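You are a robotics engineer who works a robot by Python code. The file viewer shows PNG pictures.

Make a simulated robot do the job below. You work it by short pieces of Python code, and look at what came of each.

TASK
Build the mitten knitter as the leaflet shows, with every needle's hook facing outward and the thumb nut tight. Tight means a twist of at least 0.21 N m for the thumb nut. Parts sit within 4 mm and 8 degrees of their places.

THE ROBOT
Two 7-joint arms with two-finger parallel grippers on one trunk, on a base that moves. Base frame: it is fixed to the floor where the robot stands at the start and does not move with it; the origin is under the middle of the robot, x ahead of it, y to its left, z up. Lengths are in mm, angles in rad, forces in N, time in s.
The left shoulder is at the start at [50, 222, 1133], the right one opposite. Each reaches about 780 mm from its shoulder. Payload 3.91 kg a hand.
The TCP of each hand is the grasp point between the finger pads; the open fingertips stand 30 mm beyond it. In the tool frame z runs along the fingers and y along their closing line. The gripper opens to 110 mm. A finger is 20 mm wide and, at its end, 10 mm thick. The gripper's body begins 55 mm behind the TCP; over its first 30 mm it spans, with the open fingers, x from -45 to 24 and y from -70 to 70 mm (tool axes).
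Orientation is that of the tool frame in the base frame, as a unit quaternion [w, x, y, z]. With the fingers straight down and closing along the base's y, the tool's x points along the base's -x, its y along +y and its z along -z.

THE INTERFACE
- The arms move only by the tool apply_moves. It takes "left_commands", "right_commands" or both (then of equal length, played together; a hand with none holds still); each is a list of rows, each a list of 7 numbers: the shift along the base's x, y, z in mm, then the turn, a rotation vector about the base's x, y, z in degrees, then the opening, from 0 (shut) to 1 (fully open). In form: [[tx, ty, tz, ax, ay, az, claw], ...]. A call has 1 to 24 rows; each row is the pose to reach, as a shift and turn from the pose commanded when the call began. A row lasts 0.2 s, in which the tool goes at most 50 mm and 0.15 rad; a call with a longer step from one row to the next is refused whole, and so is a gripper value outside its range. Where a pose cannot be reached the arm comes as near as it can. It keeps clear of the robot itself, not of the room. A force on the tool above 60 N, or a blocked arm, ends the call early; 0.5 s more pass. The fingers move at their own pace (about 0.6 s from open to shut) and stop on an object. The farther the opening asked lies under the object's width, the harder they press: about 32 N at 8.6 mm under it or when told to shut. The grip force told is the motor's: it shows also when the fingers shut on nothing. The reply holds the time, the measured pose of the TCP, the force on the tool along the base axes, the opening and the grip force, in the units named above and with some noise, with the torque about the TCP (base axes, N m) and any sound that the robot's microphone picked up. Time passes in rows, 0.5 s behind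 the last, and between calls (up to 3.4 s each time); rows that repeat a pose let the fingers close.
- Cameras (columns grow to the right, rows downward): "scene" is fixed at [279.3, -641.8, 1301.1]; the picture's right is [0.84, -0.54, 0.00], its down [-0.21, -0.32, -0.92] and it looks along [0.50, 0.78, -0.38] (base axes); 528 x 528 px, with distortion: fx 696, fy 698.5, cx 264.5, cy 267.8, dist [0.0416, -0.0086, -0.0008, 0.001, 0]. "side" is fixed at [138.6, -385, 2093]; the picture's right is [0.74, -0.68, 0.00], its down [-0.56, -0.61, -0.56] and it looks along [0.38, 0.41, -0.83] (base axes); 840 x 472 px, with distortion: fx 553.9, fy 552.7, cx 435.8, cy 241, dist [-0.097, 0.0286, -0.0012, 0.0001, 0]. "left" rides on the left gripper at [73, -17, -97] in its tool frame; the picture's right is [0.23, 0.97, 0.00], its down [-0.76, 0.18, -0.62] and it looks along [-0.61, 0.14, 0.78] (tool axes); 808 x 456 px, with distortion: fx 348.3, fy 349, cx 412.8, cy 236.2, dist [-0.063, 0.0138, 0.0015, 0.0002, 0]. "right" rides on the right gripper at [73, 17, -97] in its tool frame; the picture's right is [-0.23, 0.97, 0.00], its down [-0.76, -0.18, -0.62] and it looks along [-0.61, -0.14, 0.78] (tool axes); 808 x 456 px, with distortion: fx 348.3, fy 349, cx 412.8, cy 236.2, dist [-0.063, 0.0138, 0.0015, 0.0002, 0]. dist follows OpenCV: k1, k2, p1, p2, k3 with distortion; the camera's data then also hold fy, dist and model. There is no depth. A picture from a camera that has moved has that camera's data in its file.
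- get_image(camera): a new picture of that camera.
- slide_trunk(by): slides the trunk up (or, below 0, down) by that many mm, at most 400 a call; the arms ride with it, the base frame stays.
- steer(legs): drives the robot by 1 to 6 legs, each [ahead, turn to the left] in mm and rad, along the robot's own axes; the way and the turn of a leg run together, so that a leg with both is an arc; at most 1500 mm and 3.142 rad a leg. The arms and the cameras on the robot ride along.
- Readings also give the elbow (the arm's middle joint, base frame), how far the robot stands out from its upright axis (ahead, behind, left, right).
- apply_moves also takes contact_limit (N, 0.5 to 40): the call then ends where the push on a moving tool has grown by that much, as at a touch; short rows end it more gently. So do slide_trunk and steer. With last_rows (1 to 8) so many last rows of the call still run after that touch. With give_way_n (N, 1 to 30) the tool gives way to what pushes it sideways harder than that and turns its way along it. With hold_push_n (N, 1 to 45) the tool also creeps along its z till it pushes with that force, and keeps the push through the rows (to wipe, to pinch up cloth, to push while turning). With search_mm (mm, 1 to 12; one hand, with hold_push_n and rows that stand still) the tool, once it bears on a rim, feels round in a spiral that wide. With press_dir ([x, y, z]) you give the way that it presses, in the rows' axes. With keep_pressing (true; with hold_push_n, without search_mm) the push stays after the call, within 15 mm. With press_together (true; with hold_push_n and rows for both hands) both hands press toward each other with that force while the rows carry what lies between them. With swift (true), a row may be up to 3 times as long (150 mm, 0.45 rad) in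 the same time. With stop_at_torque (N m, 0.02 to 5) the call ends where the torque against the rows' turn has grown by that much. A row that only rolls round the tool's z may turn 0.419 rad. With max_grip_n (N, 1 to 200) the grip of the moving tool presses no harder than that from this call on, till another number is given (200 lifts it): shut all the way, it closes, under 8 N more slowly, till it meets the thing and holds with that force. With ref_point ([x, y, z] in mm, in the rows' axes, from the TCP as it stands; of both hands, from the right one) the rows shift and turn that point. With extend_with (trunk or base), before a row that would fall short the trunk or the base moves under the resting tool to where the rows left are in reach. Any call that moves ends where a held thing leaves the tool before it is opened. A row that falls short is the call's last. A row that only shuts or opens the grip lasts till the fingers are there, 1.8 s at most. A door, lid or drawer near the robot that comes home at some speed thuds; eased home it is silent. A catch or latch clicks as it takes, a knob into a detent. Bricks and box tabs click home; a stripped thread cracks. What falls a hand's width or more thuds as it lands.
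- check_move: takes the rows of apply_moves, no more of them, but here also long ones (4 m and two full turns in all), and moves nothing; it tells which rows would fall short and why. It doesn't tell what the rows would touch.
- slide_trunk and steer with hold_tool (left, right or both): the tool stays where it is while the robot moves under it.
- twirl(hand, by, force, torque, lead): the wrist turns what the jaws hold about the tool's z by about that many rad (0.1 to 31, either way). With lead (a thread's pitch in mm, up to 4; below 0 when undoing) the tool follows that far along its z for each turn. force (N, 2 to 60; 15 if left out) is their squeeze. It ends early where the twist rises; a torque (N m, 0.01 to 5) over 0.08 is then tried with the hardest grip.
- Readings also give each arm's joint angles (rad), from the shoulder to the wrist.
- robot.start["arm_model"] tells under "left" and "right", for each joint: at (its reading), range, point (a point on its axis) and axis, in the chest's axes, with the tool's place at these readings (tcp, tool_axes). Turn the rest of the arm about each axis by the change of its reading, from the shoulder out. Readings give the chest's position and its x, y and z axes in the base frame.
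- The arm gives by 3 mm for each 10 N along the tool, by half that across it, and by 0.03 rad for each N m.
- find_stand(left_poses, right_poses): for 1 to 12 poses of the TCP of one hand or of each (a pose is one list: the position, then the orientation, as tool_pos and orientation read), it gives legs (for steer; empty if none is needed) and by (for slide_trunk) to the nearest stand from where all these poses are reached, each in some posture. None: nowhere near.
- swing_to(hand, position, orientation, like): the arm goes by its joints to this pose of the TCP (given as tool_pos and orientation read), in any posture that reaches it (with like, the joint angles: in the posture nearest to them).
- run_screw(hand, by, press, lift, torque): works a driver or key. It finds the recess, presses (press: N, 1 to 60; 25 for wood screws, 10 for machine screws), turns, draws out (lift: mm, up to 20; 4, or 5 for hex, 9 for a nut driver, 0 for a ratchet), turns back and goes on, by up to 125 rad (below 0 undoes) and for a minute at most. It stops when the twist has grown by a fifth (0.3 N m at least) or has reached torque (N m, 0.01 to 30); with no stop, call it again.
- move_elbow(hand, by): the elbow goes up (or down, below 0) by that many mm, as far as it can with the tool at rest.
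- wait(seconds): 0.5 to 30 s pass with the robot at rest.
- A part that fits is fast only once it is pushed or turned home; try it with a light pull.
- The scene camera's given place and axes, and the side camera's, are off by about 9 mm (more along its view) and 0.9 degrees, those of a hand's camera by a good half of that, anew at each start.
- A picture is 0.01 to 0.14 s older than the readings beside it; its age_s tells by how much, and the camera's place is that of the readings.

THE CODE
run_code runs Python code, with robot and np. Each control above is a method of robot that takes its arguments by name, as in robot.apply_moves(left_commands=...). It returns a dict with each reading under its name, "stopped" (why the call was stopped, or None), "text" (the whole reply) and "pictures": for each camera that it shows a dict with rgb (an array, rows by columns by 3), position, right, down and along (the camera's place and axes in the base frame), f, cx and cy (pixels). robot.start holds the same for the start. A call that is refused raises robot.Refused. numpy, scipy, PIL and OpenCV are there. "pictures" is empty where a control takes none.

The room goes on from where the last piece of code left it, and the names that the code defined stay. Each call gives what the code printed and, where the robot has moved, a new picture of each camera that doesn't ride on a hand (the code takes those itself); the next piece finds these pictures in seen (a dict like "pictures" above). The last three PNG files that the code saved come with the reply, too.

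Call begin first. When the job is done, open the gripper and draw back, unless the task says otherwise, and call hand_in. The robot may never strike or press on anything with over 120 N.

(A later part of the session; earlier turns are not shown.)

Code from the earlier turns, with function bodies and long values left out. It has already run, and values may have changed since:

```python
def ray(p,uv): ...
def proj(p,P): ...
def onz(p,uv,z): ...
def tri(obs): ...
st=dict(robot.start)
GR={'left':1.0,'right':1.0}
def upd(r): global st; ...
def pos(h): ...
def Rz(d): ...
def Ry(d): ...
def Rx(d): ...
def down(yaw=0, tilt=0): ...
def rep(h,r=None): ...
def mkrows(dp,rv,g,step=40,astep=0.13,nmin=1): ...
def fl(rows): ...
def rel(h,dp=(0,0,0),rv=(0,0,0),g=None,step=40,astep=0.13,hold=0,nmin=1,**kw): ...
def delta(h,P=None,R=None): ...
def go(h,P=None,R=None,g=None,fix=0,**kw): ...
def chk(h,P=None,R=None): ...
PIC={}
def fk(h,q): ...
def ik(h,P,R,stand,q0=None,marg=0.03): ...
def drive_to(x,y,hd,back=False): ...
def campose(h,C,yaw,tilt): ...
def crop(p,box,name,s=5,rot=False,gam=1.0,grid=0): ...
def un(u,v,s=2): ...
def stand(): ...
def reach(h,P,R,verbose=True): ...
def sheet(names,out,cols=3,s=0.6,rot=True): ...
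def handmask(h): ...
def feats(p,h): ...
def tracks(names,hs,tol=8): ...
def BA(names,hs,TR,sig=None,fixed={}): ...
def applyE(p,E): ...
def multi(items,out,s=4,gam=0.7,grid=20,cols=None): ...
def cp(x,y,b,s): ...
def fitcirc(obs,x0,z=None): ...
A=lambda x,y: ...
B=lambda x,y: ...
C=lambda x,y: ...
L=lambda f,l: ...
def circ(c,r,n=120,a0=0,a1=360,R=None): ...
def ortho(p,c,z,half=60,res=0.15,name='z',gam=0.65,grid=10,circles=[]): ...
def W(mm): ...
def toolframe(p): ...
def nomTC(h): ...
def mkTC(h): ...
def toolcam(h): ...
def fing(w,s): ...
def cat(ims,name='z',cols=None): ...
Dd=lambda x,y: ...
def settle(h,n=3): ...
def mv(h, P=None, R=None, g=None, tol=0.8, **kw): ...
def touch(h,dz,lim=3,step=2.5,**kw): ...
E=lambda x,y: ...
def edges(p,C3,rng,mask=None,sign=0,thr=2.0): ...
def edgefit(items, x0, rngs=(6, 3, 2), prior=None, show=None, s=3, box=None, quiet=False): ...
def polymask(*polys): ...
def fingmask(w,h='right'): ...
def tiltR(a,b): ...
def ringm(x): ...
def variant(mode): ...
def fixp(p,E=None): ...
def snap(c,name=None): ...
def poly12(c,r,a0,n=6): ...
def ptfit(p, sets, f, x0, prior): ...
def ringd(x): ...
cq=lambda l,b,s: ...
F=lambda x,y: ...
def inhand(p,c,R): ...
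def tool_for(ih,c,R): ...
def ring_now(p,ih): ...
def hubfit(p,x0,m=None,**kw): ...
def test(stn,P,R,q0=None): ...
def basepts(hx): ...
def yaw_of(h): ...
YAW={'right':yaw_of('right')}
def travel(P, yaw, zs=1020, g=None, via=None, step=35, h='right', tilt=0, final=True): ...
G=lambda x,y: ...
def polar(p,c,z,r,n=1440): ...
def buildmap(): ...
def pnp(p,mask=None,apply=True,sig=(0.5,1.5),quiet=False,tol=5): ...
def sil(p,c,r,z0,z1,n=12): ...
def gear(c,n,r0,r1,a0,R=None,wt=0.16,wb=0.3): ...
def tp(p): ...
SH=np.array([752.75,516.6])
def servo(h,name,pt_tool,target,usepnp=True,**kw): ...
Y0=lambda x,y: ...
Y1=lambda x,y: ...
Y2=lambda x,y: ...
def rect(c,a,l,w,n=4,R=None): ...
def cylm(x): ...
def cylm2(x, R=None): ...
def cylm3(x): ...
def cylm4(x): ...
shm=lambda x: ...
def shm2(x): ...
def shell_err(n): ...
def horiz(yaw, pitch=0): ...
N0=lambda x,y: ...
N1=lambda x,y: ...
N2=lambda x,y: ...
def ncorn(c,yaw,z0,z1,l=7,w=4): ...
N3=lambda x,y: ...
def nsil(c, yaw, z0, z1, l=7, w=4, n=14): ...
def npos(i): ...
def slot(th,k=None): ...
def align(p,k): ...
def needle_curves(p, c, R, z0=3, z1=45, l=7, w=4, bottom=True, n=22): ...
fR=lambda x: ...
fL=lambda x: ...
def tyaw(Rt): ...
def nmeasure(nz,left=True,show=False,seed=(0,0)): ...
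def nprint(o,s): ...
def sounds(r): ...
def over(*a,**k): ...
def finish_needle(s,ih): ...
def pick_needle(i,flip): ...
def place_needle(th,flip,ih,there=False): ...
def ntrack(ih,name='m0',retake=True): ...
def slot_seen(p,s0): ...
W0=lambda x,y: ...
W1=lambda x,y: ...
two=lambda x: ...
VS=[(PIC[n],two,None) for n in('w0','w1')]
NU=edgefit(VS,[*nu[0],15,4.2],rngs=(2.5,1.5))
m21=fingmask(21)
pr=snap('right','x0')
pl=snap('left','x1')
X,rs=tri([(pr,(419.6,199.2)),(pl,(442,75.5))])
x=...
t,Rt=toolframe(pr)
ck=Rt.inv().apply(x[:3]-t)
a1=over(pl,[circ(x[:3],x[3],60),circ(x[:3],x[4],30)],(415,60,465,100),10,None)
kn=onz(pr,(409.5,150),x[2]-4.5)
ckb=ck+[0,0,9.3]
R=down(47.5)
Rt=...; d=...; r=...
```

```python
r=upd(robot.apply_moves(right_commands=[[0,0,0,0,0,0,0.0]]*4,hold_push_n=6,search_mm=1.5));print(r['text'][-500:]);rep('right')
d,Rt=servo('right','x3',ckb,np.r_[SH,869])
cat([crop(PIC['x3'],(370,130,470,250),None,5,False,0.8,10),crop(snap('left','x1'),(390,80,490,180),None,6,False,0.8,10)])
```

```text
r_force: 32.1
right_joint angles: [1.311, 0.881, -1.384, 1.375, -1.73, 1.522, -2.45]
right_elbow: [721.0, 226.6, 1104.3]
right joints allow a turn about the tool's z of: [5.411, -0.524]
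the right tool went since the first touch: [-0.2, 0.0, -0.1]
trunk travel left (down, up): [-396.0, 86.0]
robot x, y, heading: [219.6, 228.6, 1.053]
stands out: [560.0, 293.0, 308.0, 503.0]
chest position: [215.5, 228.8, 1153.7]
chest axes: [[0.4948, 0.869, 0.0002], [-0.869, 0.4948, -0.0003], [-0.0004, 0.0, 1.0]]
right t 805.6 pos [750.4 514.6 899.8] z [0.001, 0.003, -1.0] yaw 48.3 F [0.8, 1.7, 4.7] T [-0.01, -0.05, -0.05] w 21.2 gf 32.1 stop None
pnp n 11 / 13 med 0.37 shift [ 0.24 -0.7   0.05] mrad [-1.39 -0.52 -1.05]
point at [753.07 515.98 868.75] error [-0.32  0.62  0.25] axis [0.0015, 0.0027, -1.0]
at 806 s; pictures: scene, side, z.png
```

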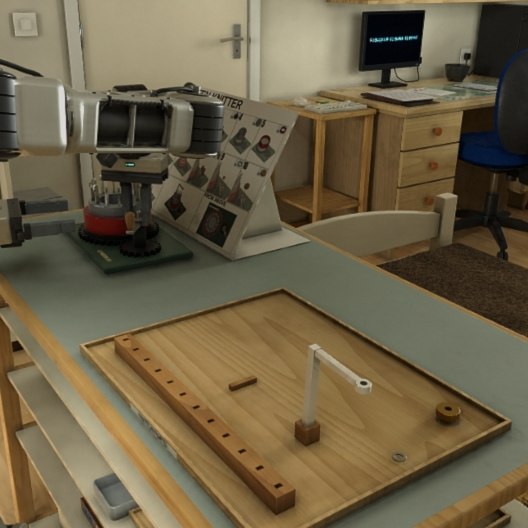

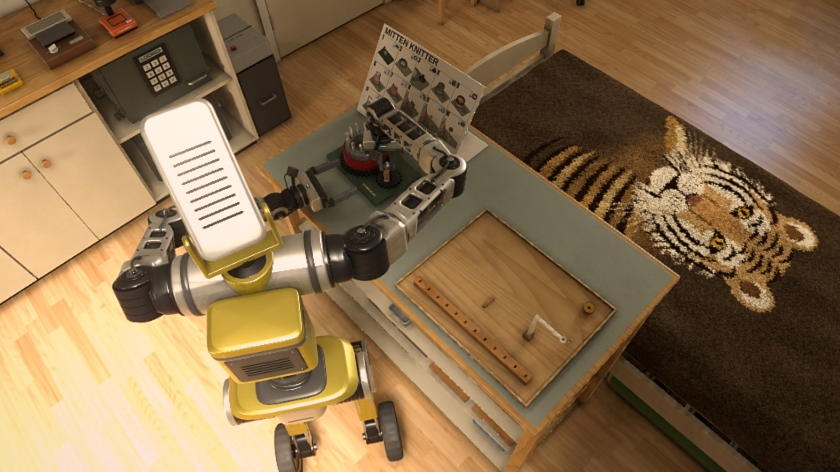

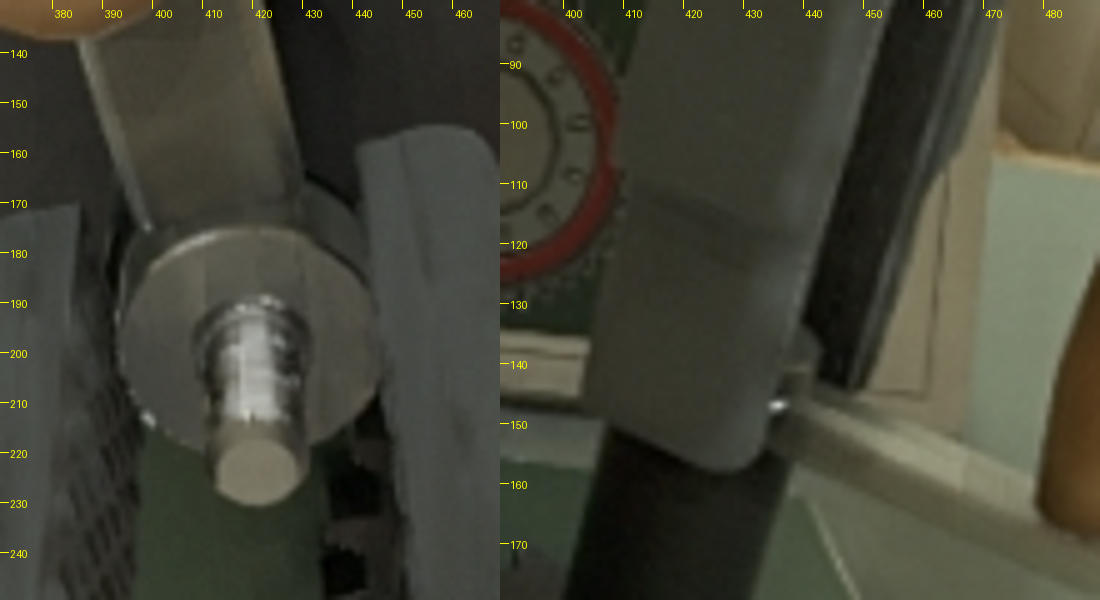

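```python
rel('right',(0,0,1),hold=1);rel('right',g=W(32),hold=2);rel('right',(0,0,35),step=6,contact_limit=4);rel('right',(0,0,30),step=15,hold=2)
pr=snap('right','x4');pnp(pr);pl=snap('left','x5');pnp(pl,handmask('left'),sig=(1,2))
a1=ortho(pr,[738,500],873.5,45,0.16,None,circles=[np.linspace([*SH,0],np.r_[SH,0]+Rz(-132).apply([55,0,0]),20)])
a2=crop(pl,(390,90,510,200),None,5,False,0.8,10)
travel([760,-189,975],-180,zs=1010,via=[(790,330),(800,-100)],g=W(22));rep('right')
p=snap('right','v0');w0=edgefit([(p,lambda x:two([x[0],x[1],808.7,7.9,4.2]),None)],[756.3,-189.3],rngs=(4,2,1.5))
cat([a1,a2,over(p,two([*w0,808.7,7.9,4.2]),(380,60,460,200),4,None)])
```

```text
pnp n 30 / 37 med 0.29 shift [ 0.42 -0.28 -0.34] mrad [-0.59 -0.31 -0.37]
pnp n 115 / 122 med 0.19 shift [ 1.3   0.28 -0.07] mrad [ 1.97 -0.2   0.17]
right t 819.9 pos [ 759.7 -189.5  974.3] z [0.0, -0.004, -1.0] yaw -179.7 F [1.0, 0.1, -0.9] T [-0.01, -0.01, 0.03] w 22.2 gf 0.1 stop None
fit [ 755.61 -189.57] n 96 med px 0.12
at 820 s; pictures: scene, side, z.png
```

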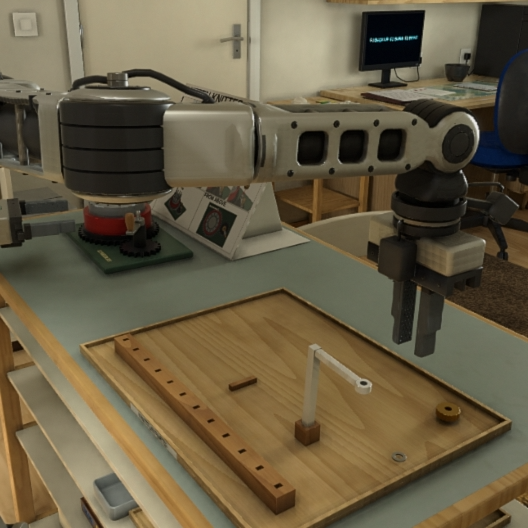

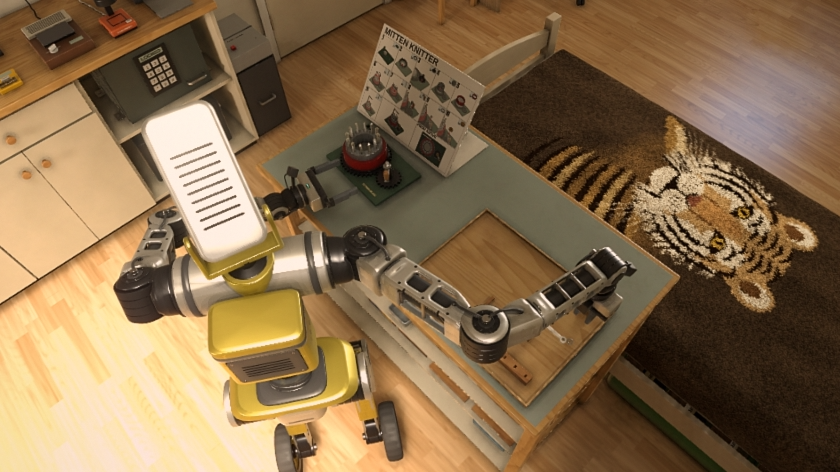

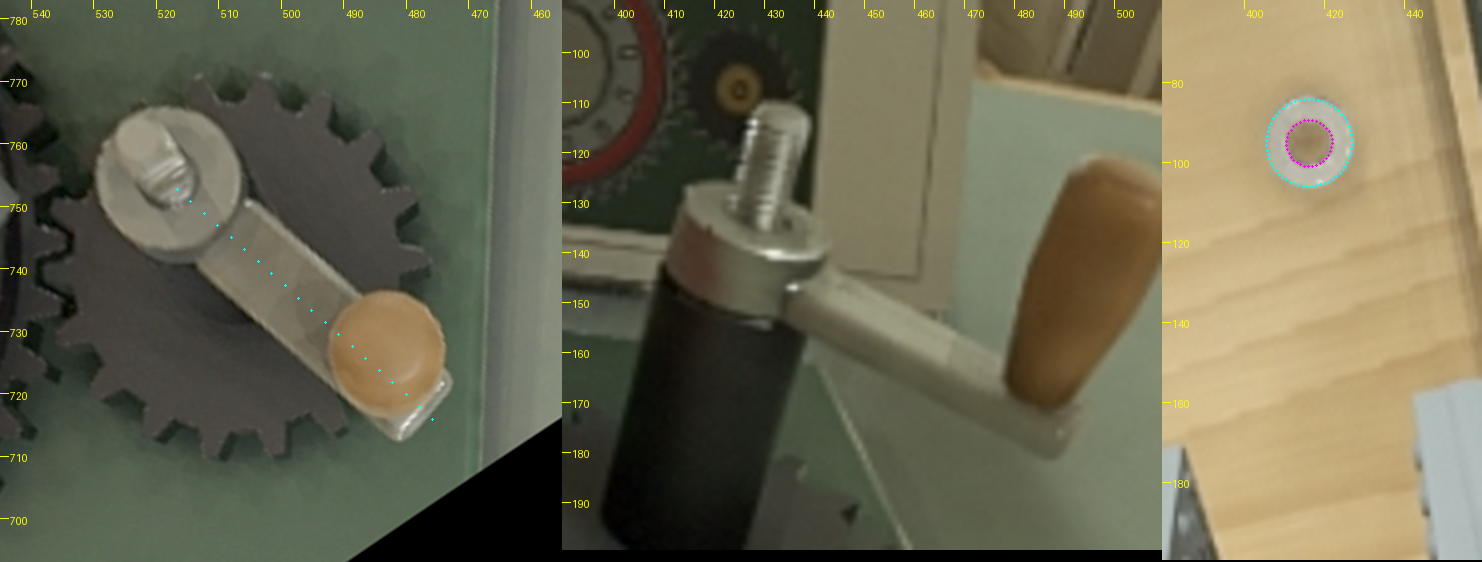

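```python
t=toolframe(p)[0]
rel('right',(w0[0]+3.5-t[0],w0[1]-t[1],-70),step=15,hold=1)
r=rel('right',(0,0,-50),step=5,contact_limit=3,hold=1);rep('right')
p=snap('right','v1');m22=fingmask(22);w1=edgefit([(p,lambda x:two([x[0],x[1],808.7,7.9,4.2]),m22)],w0,rngs=(4,2,1.5));t=toolframe(p)[0];print(t)
cat([over(p,two([*w1,808.7,7.9,4.2]),(370,120,470,230),5,None),crop(snap('scene'),(290,280,480,480),None,3,False,0.8)])
```

```text
right t 823.7 pos [ 760.3 -191.1  855.1] z [0.002, -0.002, -1.0] yaw -179.8 F [-0.6, 0.4, -0.1] T [-0.01, 0.0, 0.0] w 22.2 gf 0.0 stop None
fit [ 755.63 -189.59] n 96 med px 0.19
[ 760.66 -190.81  854.09]
at 824 s; pictures: scene, side, z.png
```

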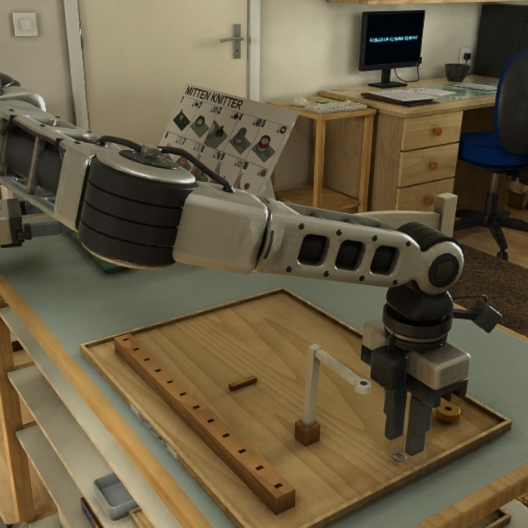

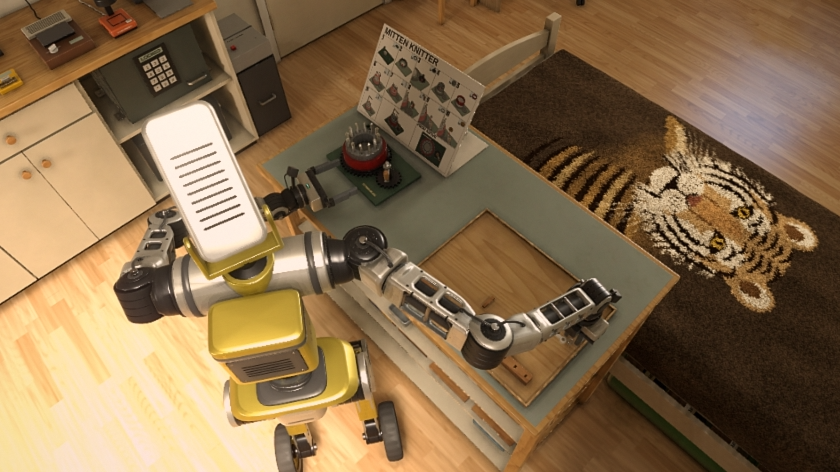

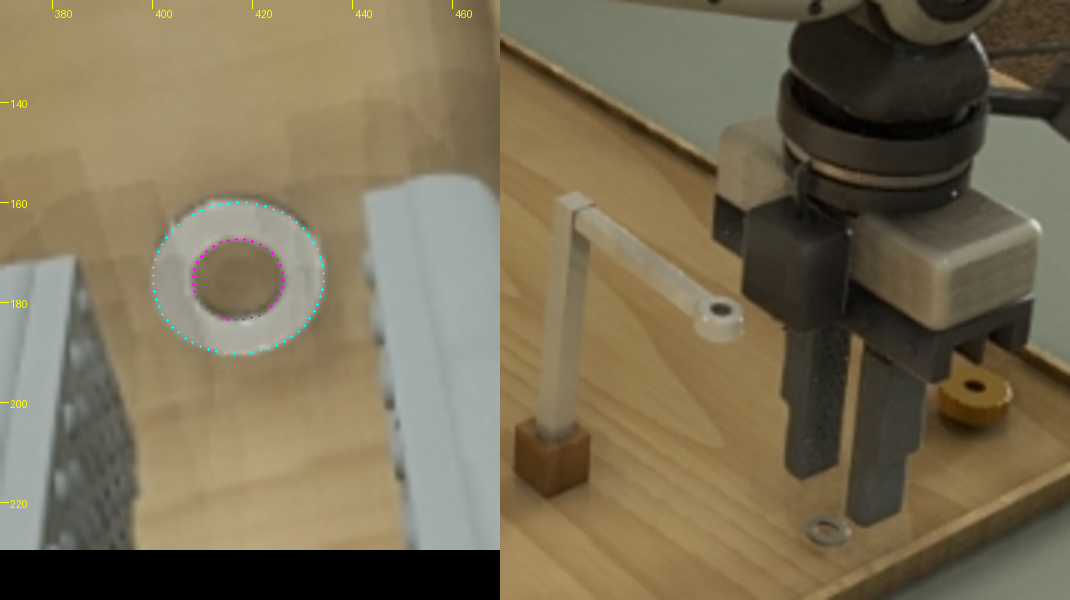

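```python
rel('right',(w1[0]+2.5-t[0],w1[1]-t[1],-10),step=4,hold=1,contact_limit=3)
r=touch('right',-14,2.5,1);rep('right');print(r['stopped'])
p=snap('right','v2');a1=crop(p,(370,150,470,240),None,5,False,0.8,10)
GR['right']=0;r=upd(robot.apply_moves(right_commands=[[0,0,0,0,0,0,W(22)]]*3+[[0,0,0,0,0,0,0.0]]*5,hold_push_n=2));rep('right')
p=snap('right','v3');tz=toolframe(p)[0];print(tz);a2=crop(p,(370,150,470,240),None,5,False,0.8,10)
rel('right',(0,0,9),step=2,hold=2);rep('right')
p=snap('right','v4');cat([a1,a2,crop(p,(370,150,470,240),None,5,False,0.8,10)])
```

```text
right t 827.3 pos [ 758.1 -189.1  835.5] z [0.002, -0.002, -1.0] yaw -179.8 F [0.0, 0.6, -0.6] T [-0.02, 0.02, -0.01] w 22.2 gf 0.0 stop stopped in row 10 (right hand): the force on the tool changed by as much as was asked; the commanded pose now lies on the row's line, as far along as the tool got
stopped in row 10 (right hand): the force on the tool changed by as much as was asked; the commanded pose now lies on the row's line, as far along as the tool got
right t 829.2 pos [ 758.1 -188.8  835.4] z [0.004, -0.002, -1.0] yaw -179.9 F [-0.4, -0.3, 0.3] T [0.0, -0.02, -0.01] w 13.9 gf 31.7 stop None
[ 757.52 -188.13  834.99]
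right t 830.7 pos [ 757.4 -188.8  845.3] z [0.004, -0.002, -1.0] yaw -179.9 F [0.4, 0.0, 0.1] T [0.0, 0.02, 0.0] w 13.9 gf 32.0 stop None
at 831 s; pictures: scene, side, z.png
```

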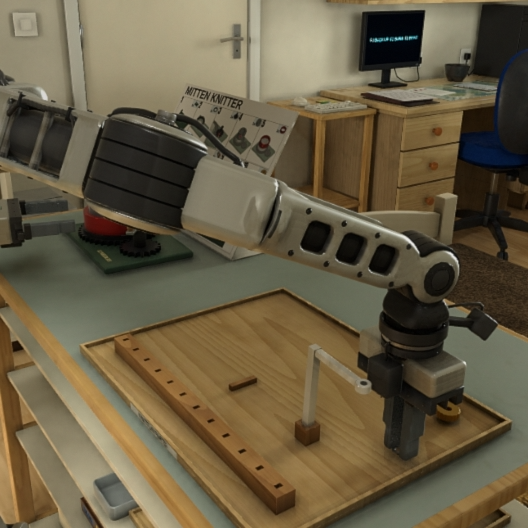

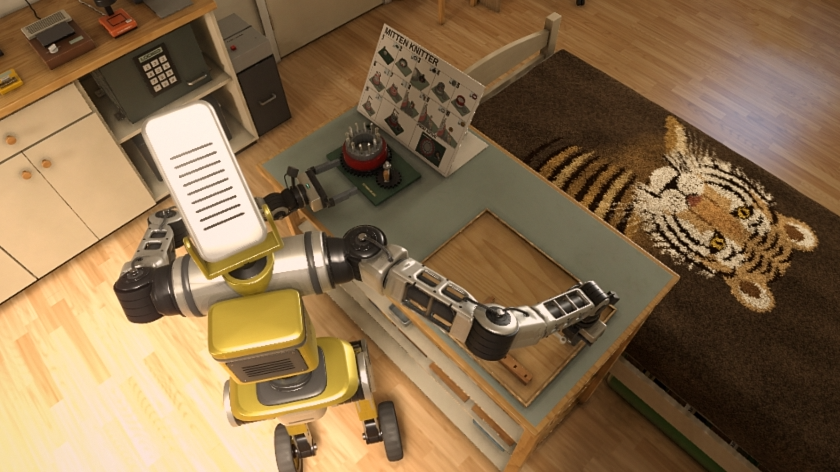

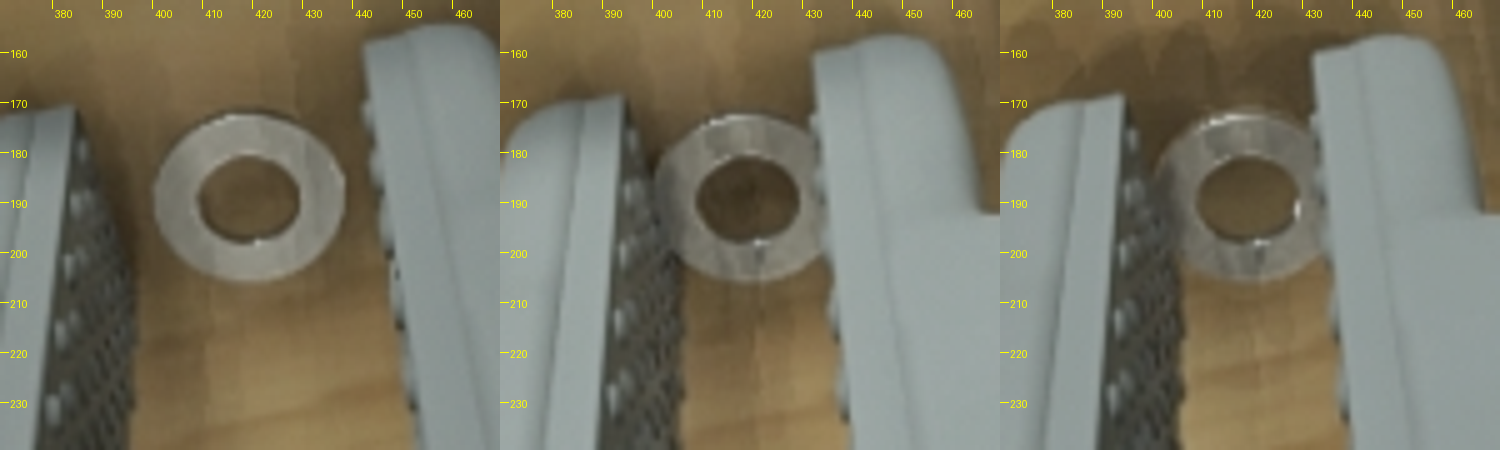

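```python
rel('right',(4,0,60),step=6,contact_limit=3);rel('right',(10,0,60),step=15)
travel([751,516.6,935],-8,zs=1010,via=[(820,-50),(780,330)],step=25);rep('right')
pr=snap('right','x0');pnp(pr);pl=snap('left','x1');pnp(pl,handmask('left'),sig=(1,2));t,Rt=toolframe(pr);print(t)
m14=fingmask(14);wi=edgefit([(tp(pr),lambda x:two([x[0],x[1],27,7.9,4.2]),m14)],[-2,0],rngs=(4,2,1.5))
c=t+Rt.apply([*wi,27])
cat([over(pr,two([*c,7.9,4.2])+[circ([*SH,893.7],3.2,24)],(380,140,460,220),8,None),over(pl,two([*c,7.9,4.2])+[circ([*SH,893.7],3.2,24)],(405,65,475,145),8,None)])
```

```text
right t 844.2 pos [752.5 517.4 934.5] z [0.002, -0.002, -1.0] yaw -7.6 F [0.0, -0.1, 0.3] T [-0.02, -0.01, 0.02] w 13.9 gf 31.8 stop None
pnp n 21 / 23 med 0.24 shift [-0.11  0.17 -0.38] mrad [-0.04  0.93  0.68]
pnp n 120 / 124 med 0.18 shift [ 1.34  0.32 -0.06] mrad [ 1.95 -0.12  0.16]
[752.3  516.92 933.54]
fit [-1.98  0.08] n 60 med px 0.25
at 844 s; pictures: scene, side, z.png
```

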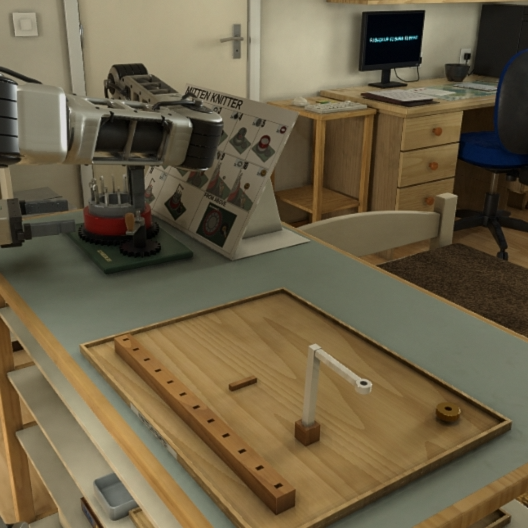

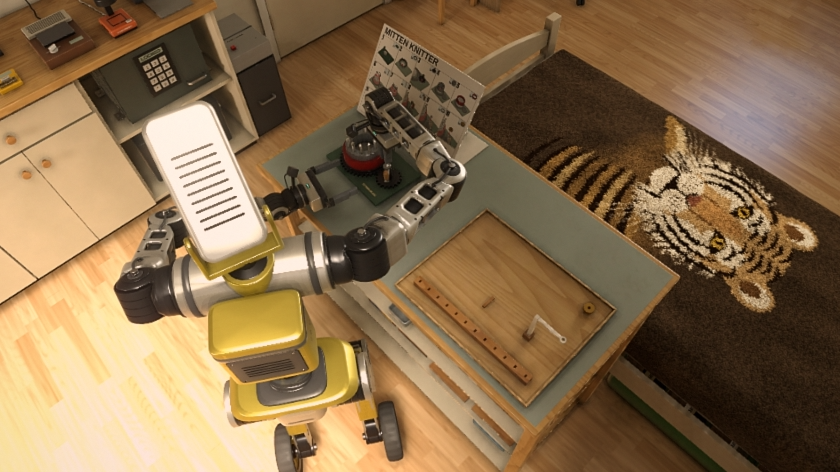

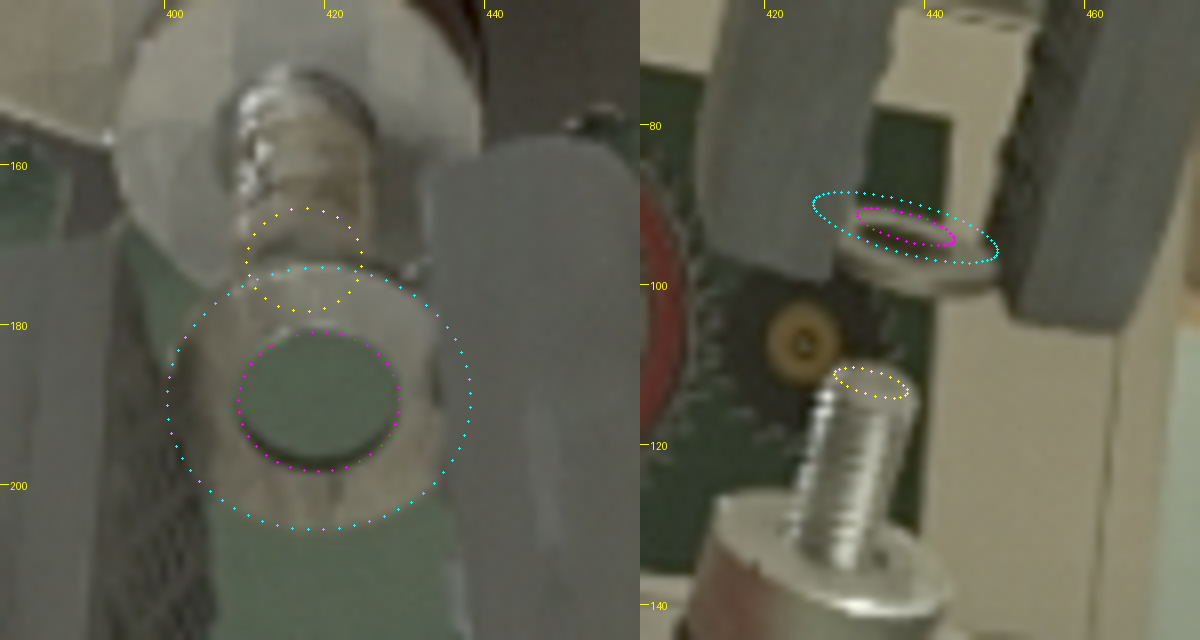

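```python
X,rs=tri([(pr,proj(pr,c)[0]),(pl,cp(902-640,237,(405,65),8))]);wk=Rt.inv().apply(X-t);print(X,rs,wk)
print('thread top',(lambda o,d:o+d*((np.r_[SH,0]-o)[:2]@d[:2])/(d[:2]@d[:2]))(*ray(pl,cp(873-640,380,(405,65),8))))
def shaft_in(p,z0=880,z1=891):
    return edgefit([(p,lambda x:[circ([x[0],x[1],877.7],10.85,50,100,260)],None)],SH,rngs=(2,1.5))
print('crank boss seen at',shaft_in(pr))
d=np.r_[SH,897.3]-X;rel('right',d,step=3,hold=2,contact_limit=3)
d,Rt=servo('right','x2',wk,np.r_[SH,897.3]);pr=PIC['x2'];pl=snap('left','x1');pnp(pl,handmask('left'),sig=(1,2),quiet=True);c=np.r_[SH,897.3]-d
cat([over(pr,two([*c,7.9,4.2])+[circ([*SH,893.9],3.2,24)],(385,150,455,220),9,None),over(pl,two([*c,7.9,4.2])+[circ([*SH,893.9],3.2,24)],(405,80,465,150),9,None)])
```

```text
[754.87 516.51 905.5 ] [0.05, 0.05] [-2.61  0.02 28.04]
thread top [752.73 516.54 893.98]
fit [753.2  516.15] n 48 med px 0.24
crank boss seen at [753.2  516.15]
pnp n 11 / 13 med 0.4 shift [-0.49  0.13 -0.25] mrad [0.21 1.29 0.73]
point at [753.94 516.89 897.36] error [-1.19 -0.29 -0.06] axis [-0.0012, -0.0033, -1.0]
at 845 s; pictures: scene, side, z.png
```

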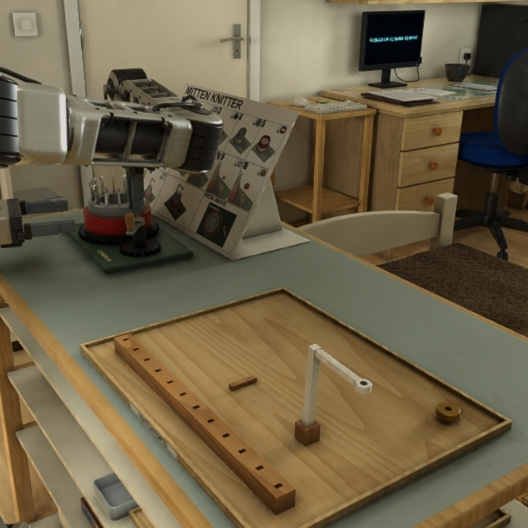

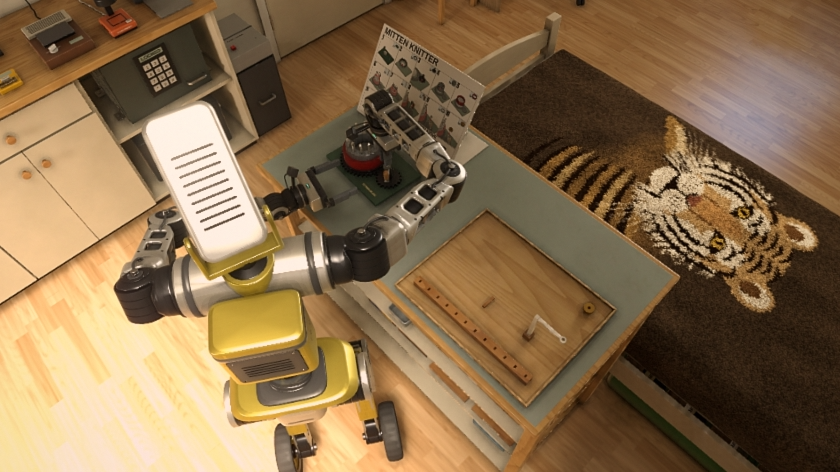

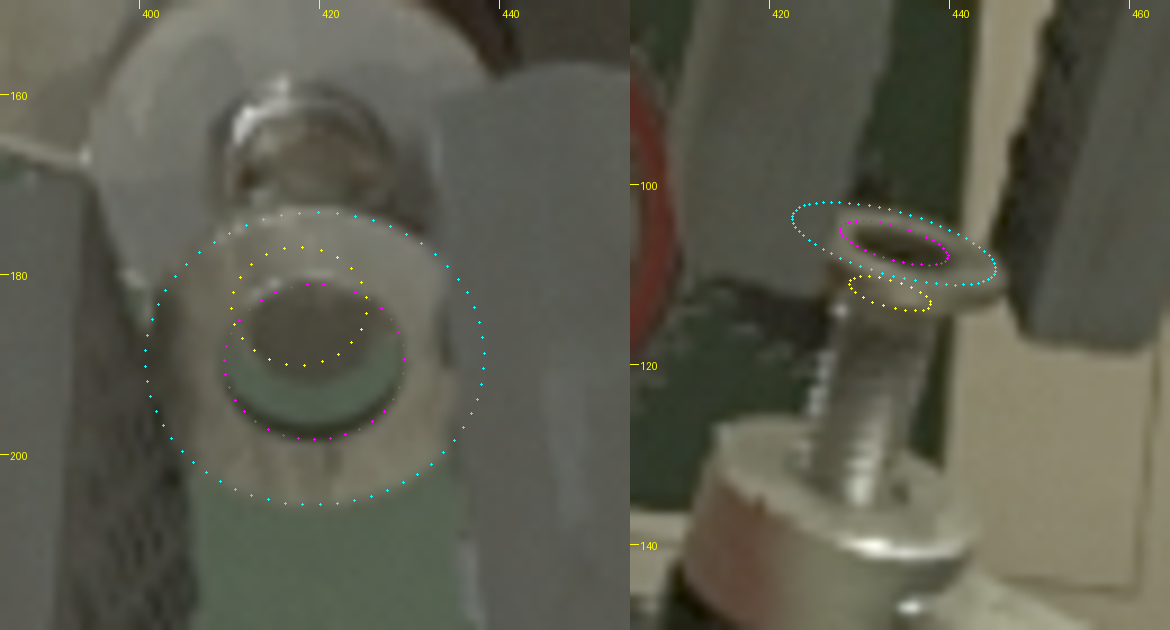

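```python
def err_on_shaft(pt,name='x2'):
    p=snap('right',name);t,Rt=toolframe(p);c=t+Rt.apply(pt)
    b=edgefit([(p,lambda x:[circ([x[0],x[1],877.7],10.85,50,105,235)],None)],SH,rngs=(3.5,2,1.5),quiet=True);return np.r_[b,893.9]-c
for k in range(4):
    d=err_on_shaft(wk);print(d)
    if np.linalg.norm(d[:2])<0.35:break
    assert np.linalg.norm(d[:2])<2.5
    rel('right',(d[0]*.75,d[1]*.75,0),hold=1)
a1=crop(PIC['x2'],(385,150,455,220),None,6,False,0.7)
r=touch('right',-8,2,0.8);rep('right');print(err_on_shaft(wk))
cat([a1,crop(PIC['x2'],(385,150,455,220),None,6,False,0.7),crop(snap('left','x1'),(405,90,465,160),None,6,False,0.8)])
```

```text
[ 0.06 -0.47 -3.81]
[ 0.42  0.34 -3.42]
[-0.38  0.93 -2.29]
[-0.45 -0.32 -1.72]
right t 849.6 pos [751.1 517.  917.6] z [0.002, -0.002, -1.0] yaw -7.7 F [0.0, -0.1, 0.5] T [0.02, 0.01, -0.02] w 13.9 gf 32.1 stop None
[-0.36  0.27  4.52]
at 850 s; pictures: scene, side, z.png
```

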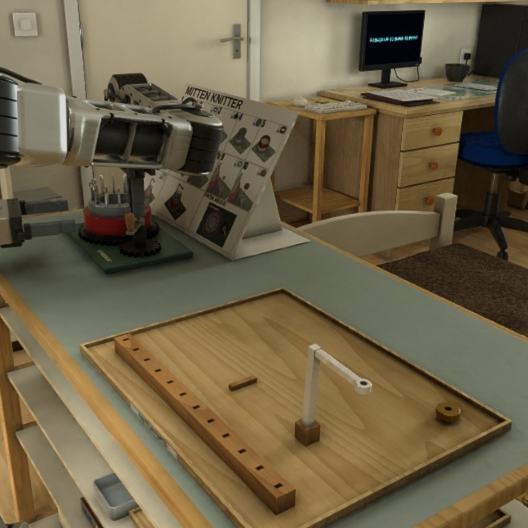

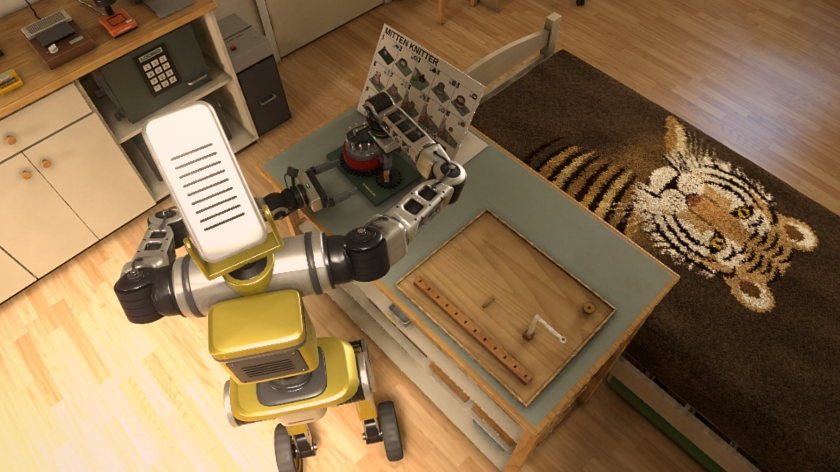

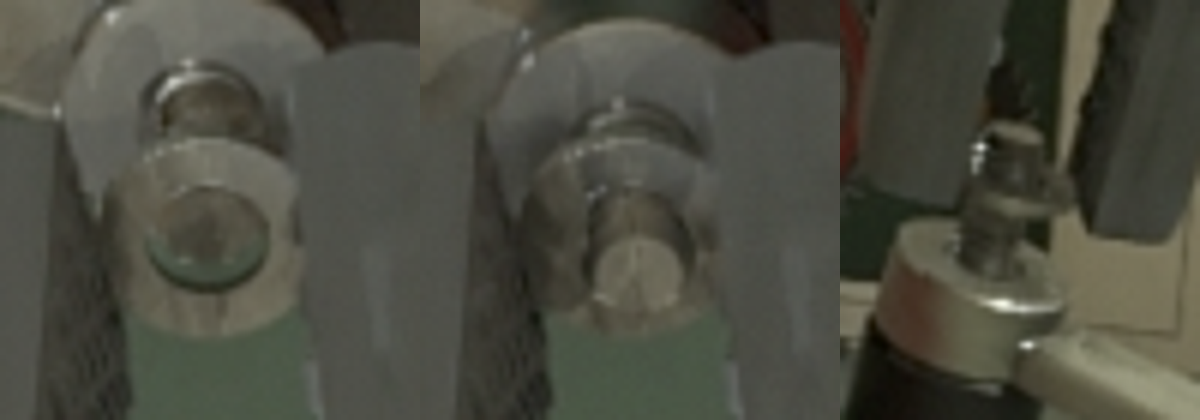

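```python
r=touch('right',-14,2.5,1);rep('right');print(r['stopped'],toolframe(snap('right'))[0])
rel('right',g=W(24),hold=2);rel('right',(0,0,30),step=6,contact_limit=4);rel('right',(0,0,30),step=15,hold=1)
a1=crop(snap('left','x1'),(395,95,465,165),None,7,False,0.8)
travel([858,-164,880],-135,zs=1010,via=[(790,330),(840,-50)],g=W(40));rep('right');print(st['right_joint angles'])
p=snap('right','u0');m40=fingmask(40)
u0=edgefit([(p,two,m40)]+VS,NU,rngs=(3,2,1.5))
u1=edgefit([(p,lambda x:two([x[0],x[1],u0[2],u0[3],u0[4]]),m40)],u0[:2],rngs=(3,2,1.5));print(toolframe(p)[0])
cat([a1,over(p,two([*u1,*u0[2:]]),(370,110,470,210),6,None)])
```

```text
right t 852.1 pos [750.3 516.3 909.2] z [0.002, -0.002, -1.0] yaw -7.7 F [0.5, 1.0, -0.1] T [-0.03, -0.04, -0.03] w 13.9 gf 32.0 stop stopped in row 10 (right hand): the force on the tool changed by as much as was asked; the commanded pose now lies on the row's line, as far along as the tool got
stopped in row 10 (right hand): the force on the tool changed by as much as was asked; the commanded pose now lies on the row's line, as far along as the tool got [750.28 516.46 908.58]
right t 862.7 pos [ 856.7 -165.2  877.5] z [0.005, 0.004, -1.0] yaw -135.2 F [0.2, -0.3, 0.1] T [-0.02, 0.01, -0.03] w 40.0 gf 0.1 stop None
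[1.616, 2.155, -1.909, 0.932, -1.401, 1.311, -0.972]
fit [ 858.46 -163.48  821.59   13.66    4.14] n 273 med px 0.31
fit [ 858.3  -163.35] n 95 med px 0.2
[ 856.92 -164.81  877.09]
at 863 s; pictures: scene, side, z.png
```

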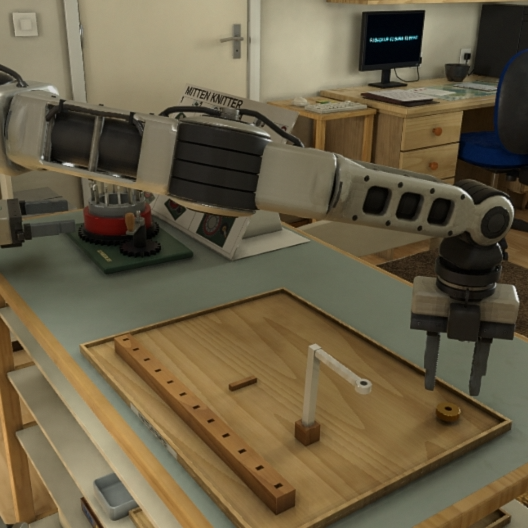

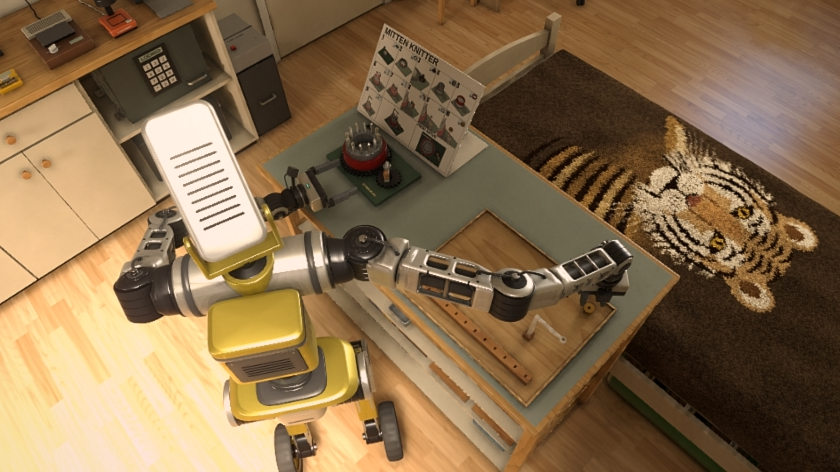

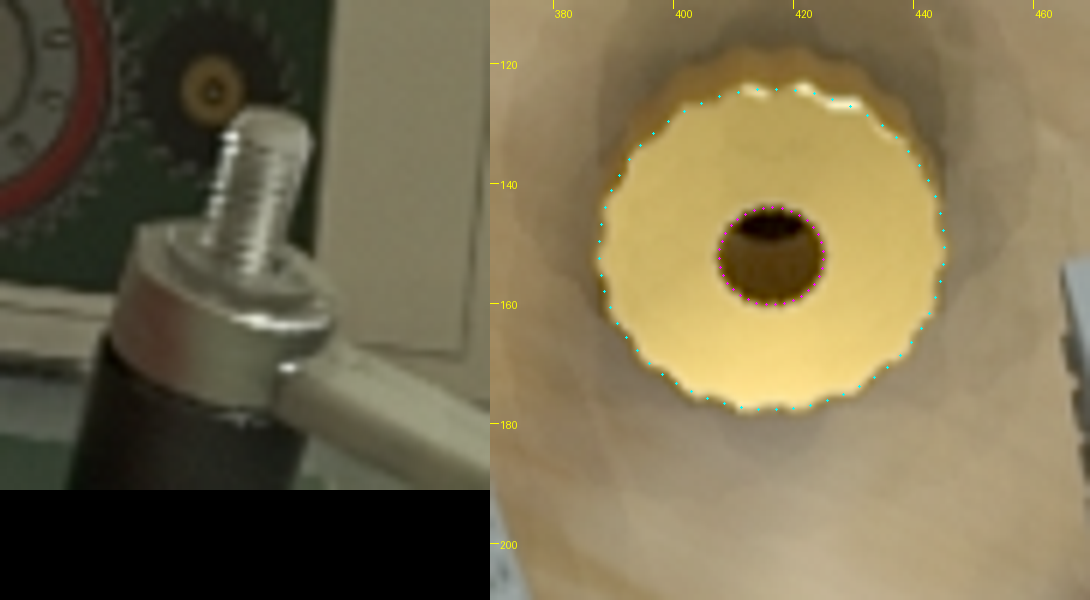

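```python
import inspect
print(pos('right'),YAW,GR,u1)
p=snap('right','nut0')
from PIL import Image
Image.fromarray(p['rgb']).resize((1616,912),Image.BICUBIC).save('a.png')
```

```text
[ 856.7 -165.2  877.5] {'right': -135} {'left': 1.0, 'right': 0.36363636363636365} [ 858.3  -163.35]
at 863 s; pictures: a.png
```

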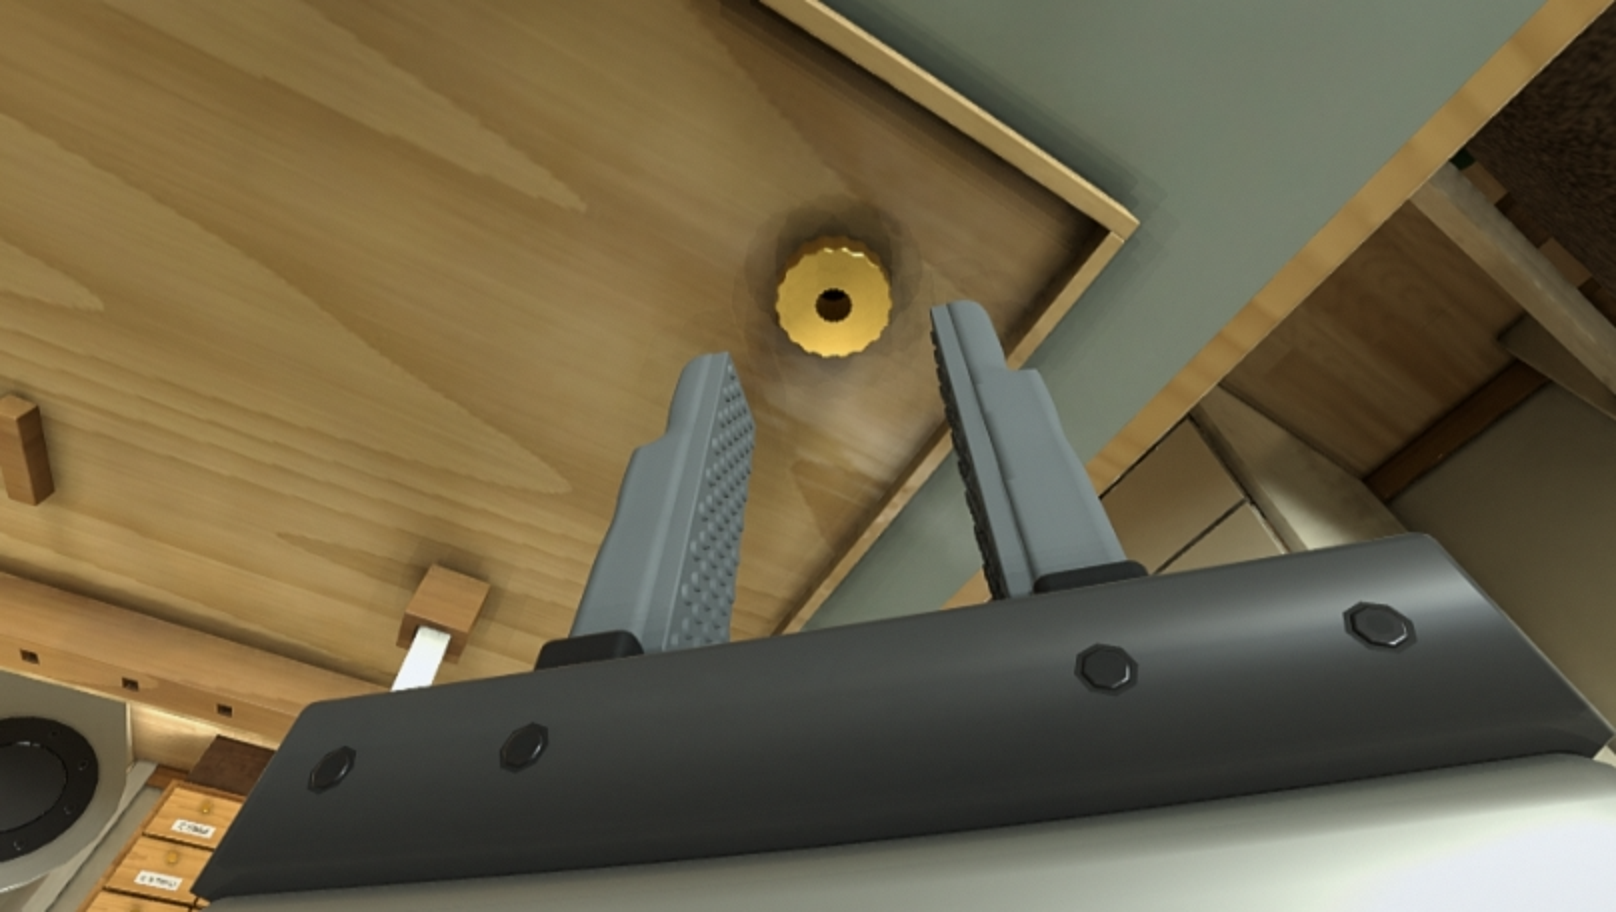

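```python
p=PIC['nut0']
t,Rt=toolframe(p);print(t,Rt.apply([0,0,1]),Rt.apply([1,0,0]),Rt.apply([0,1,0]))
print([k for k in PIC][-15:])
im1=crop(p,(370,100,470,200),None,8,grid=10)
im2=over(p,two([u1[0],u1[1],821,14,4.15]),(370,100,470,200),8,None)
cat([im1,im2],'z')
```

```text
[ 856.92 -164.81  877.09] [ 0.    0.01 -1.  ] [0.71 0.71 0.01] [ 0.71 -0.71 -0.  ]
['w4', 'w5', 'x0', 'x1', 'x2', 'x3', 'x4', 'x5', 'v0', 'v1', 'v2', 'v3', 'v4', 'u0', 'nut0']
at 863 s; pictures: z.png
```

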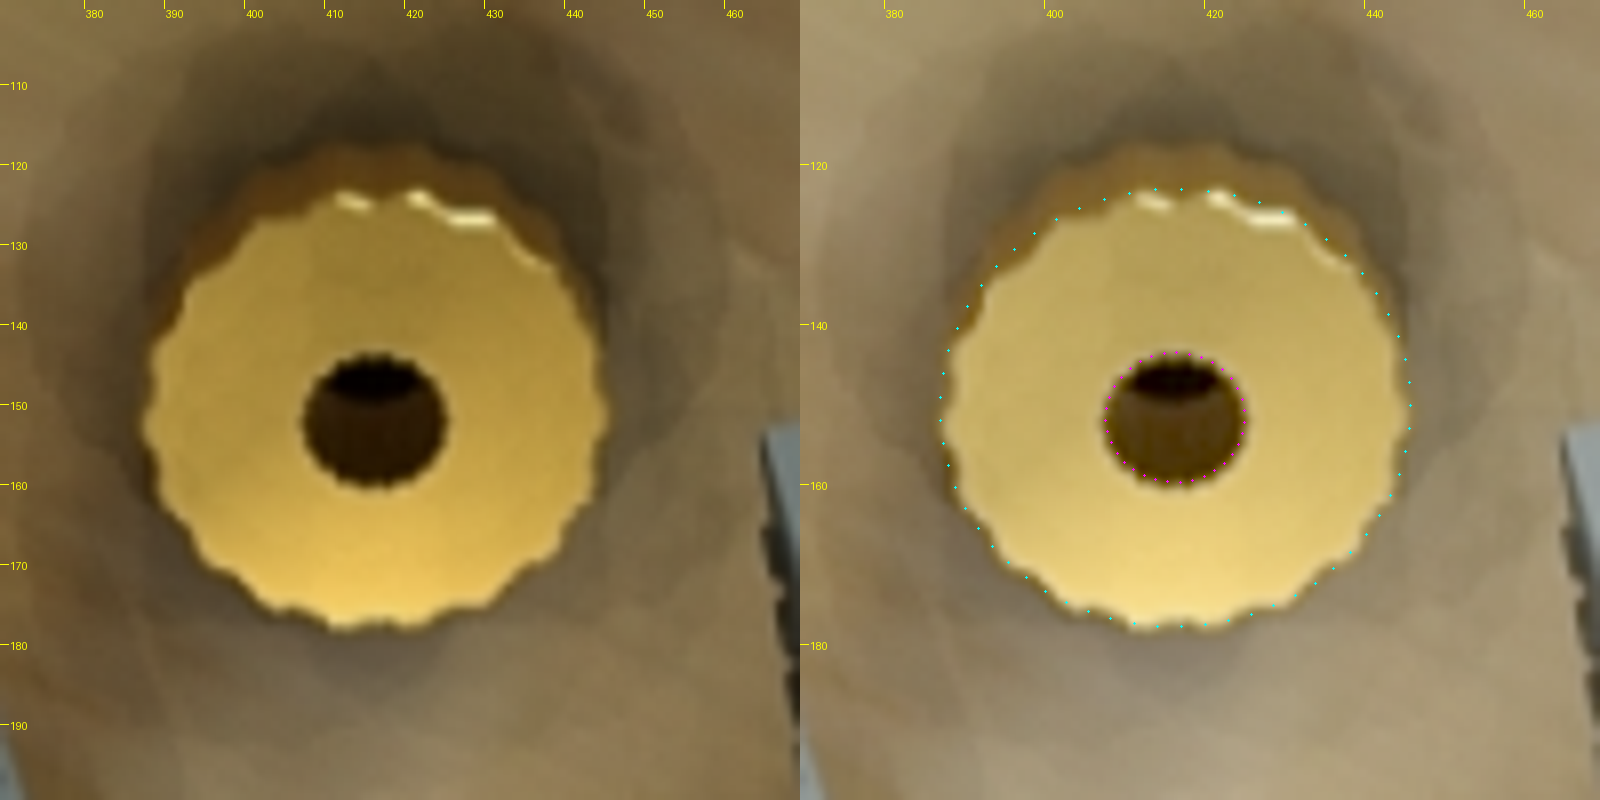

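```python
r=go('right',[858.3,-163.4,870],down(-135),step=10,hold=2)
r=rel('right',(0,0,0),(0,0,np.radians(-90)),hold=3);YAW['right']=-225
print(r['stopped'],pos('right'),yaw_of('right'))
p1=snap('right','nut1')
p0=PIC['nut0']
x=edgefit([(p0,lambda x:[circ(x[:3],x[3],36)],None),(p1,lambda x:[circ(x[:3],x[3],36)],None)],[858.3,-163.4,821,4.15],rngs=(4,2.5,1.5))
print(toolframe(p1)[0])
ims=[]
for p in (p0,p1):
    c=proj(p,np.array([x[:3]]))[0].astype(int)
    ims.append(over(p,two([*x[:3],14,x[3]])+[circ([x[0],x[1],806],14)],(c[0]-50,c[1]-50,c[0]+50,c[1]+50),8,None))
cat(ims,'z')
```

```text
None [ 859.4 -163.9  871.8] 135.33293930129503
fit [ 857.85 -163.72  820.23    4.17] n 72 med px 0.31
[ 858.99 -164.88  871.65]
at 867 s; pictures: scene, side, z.png
```

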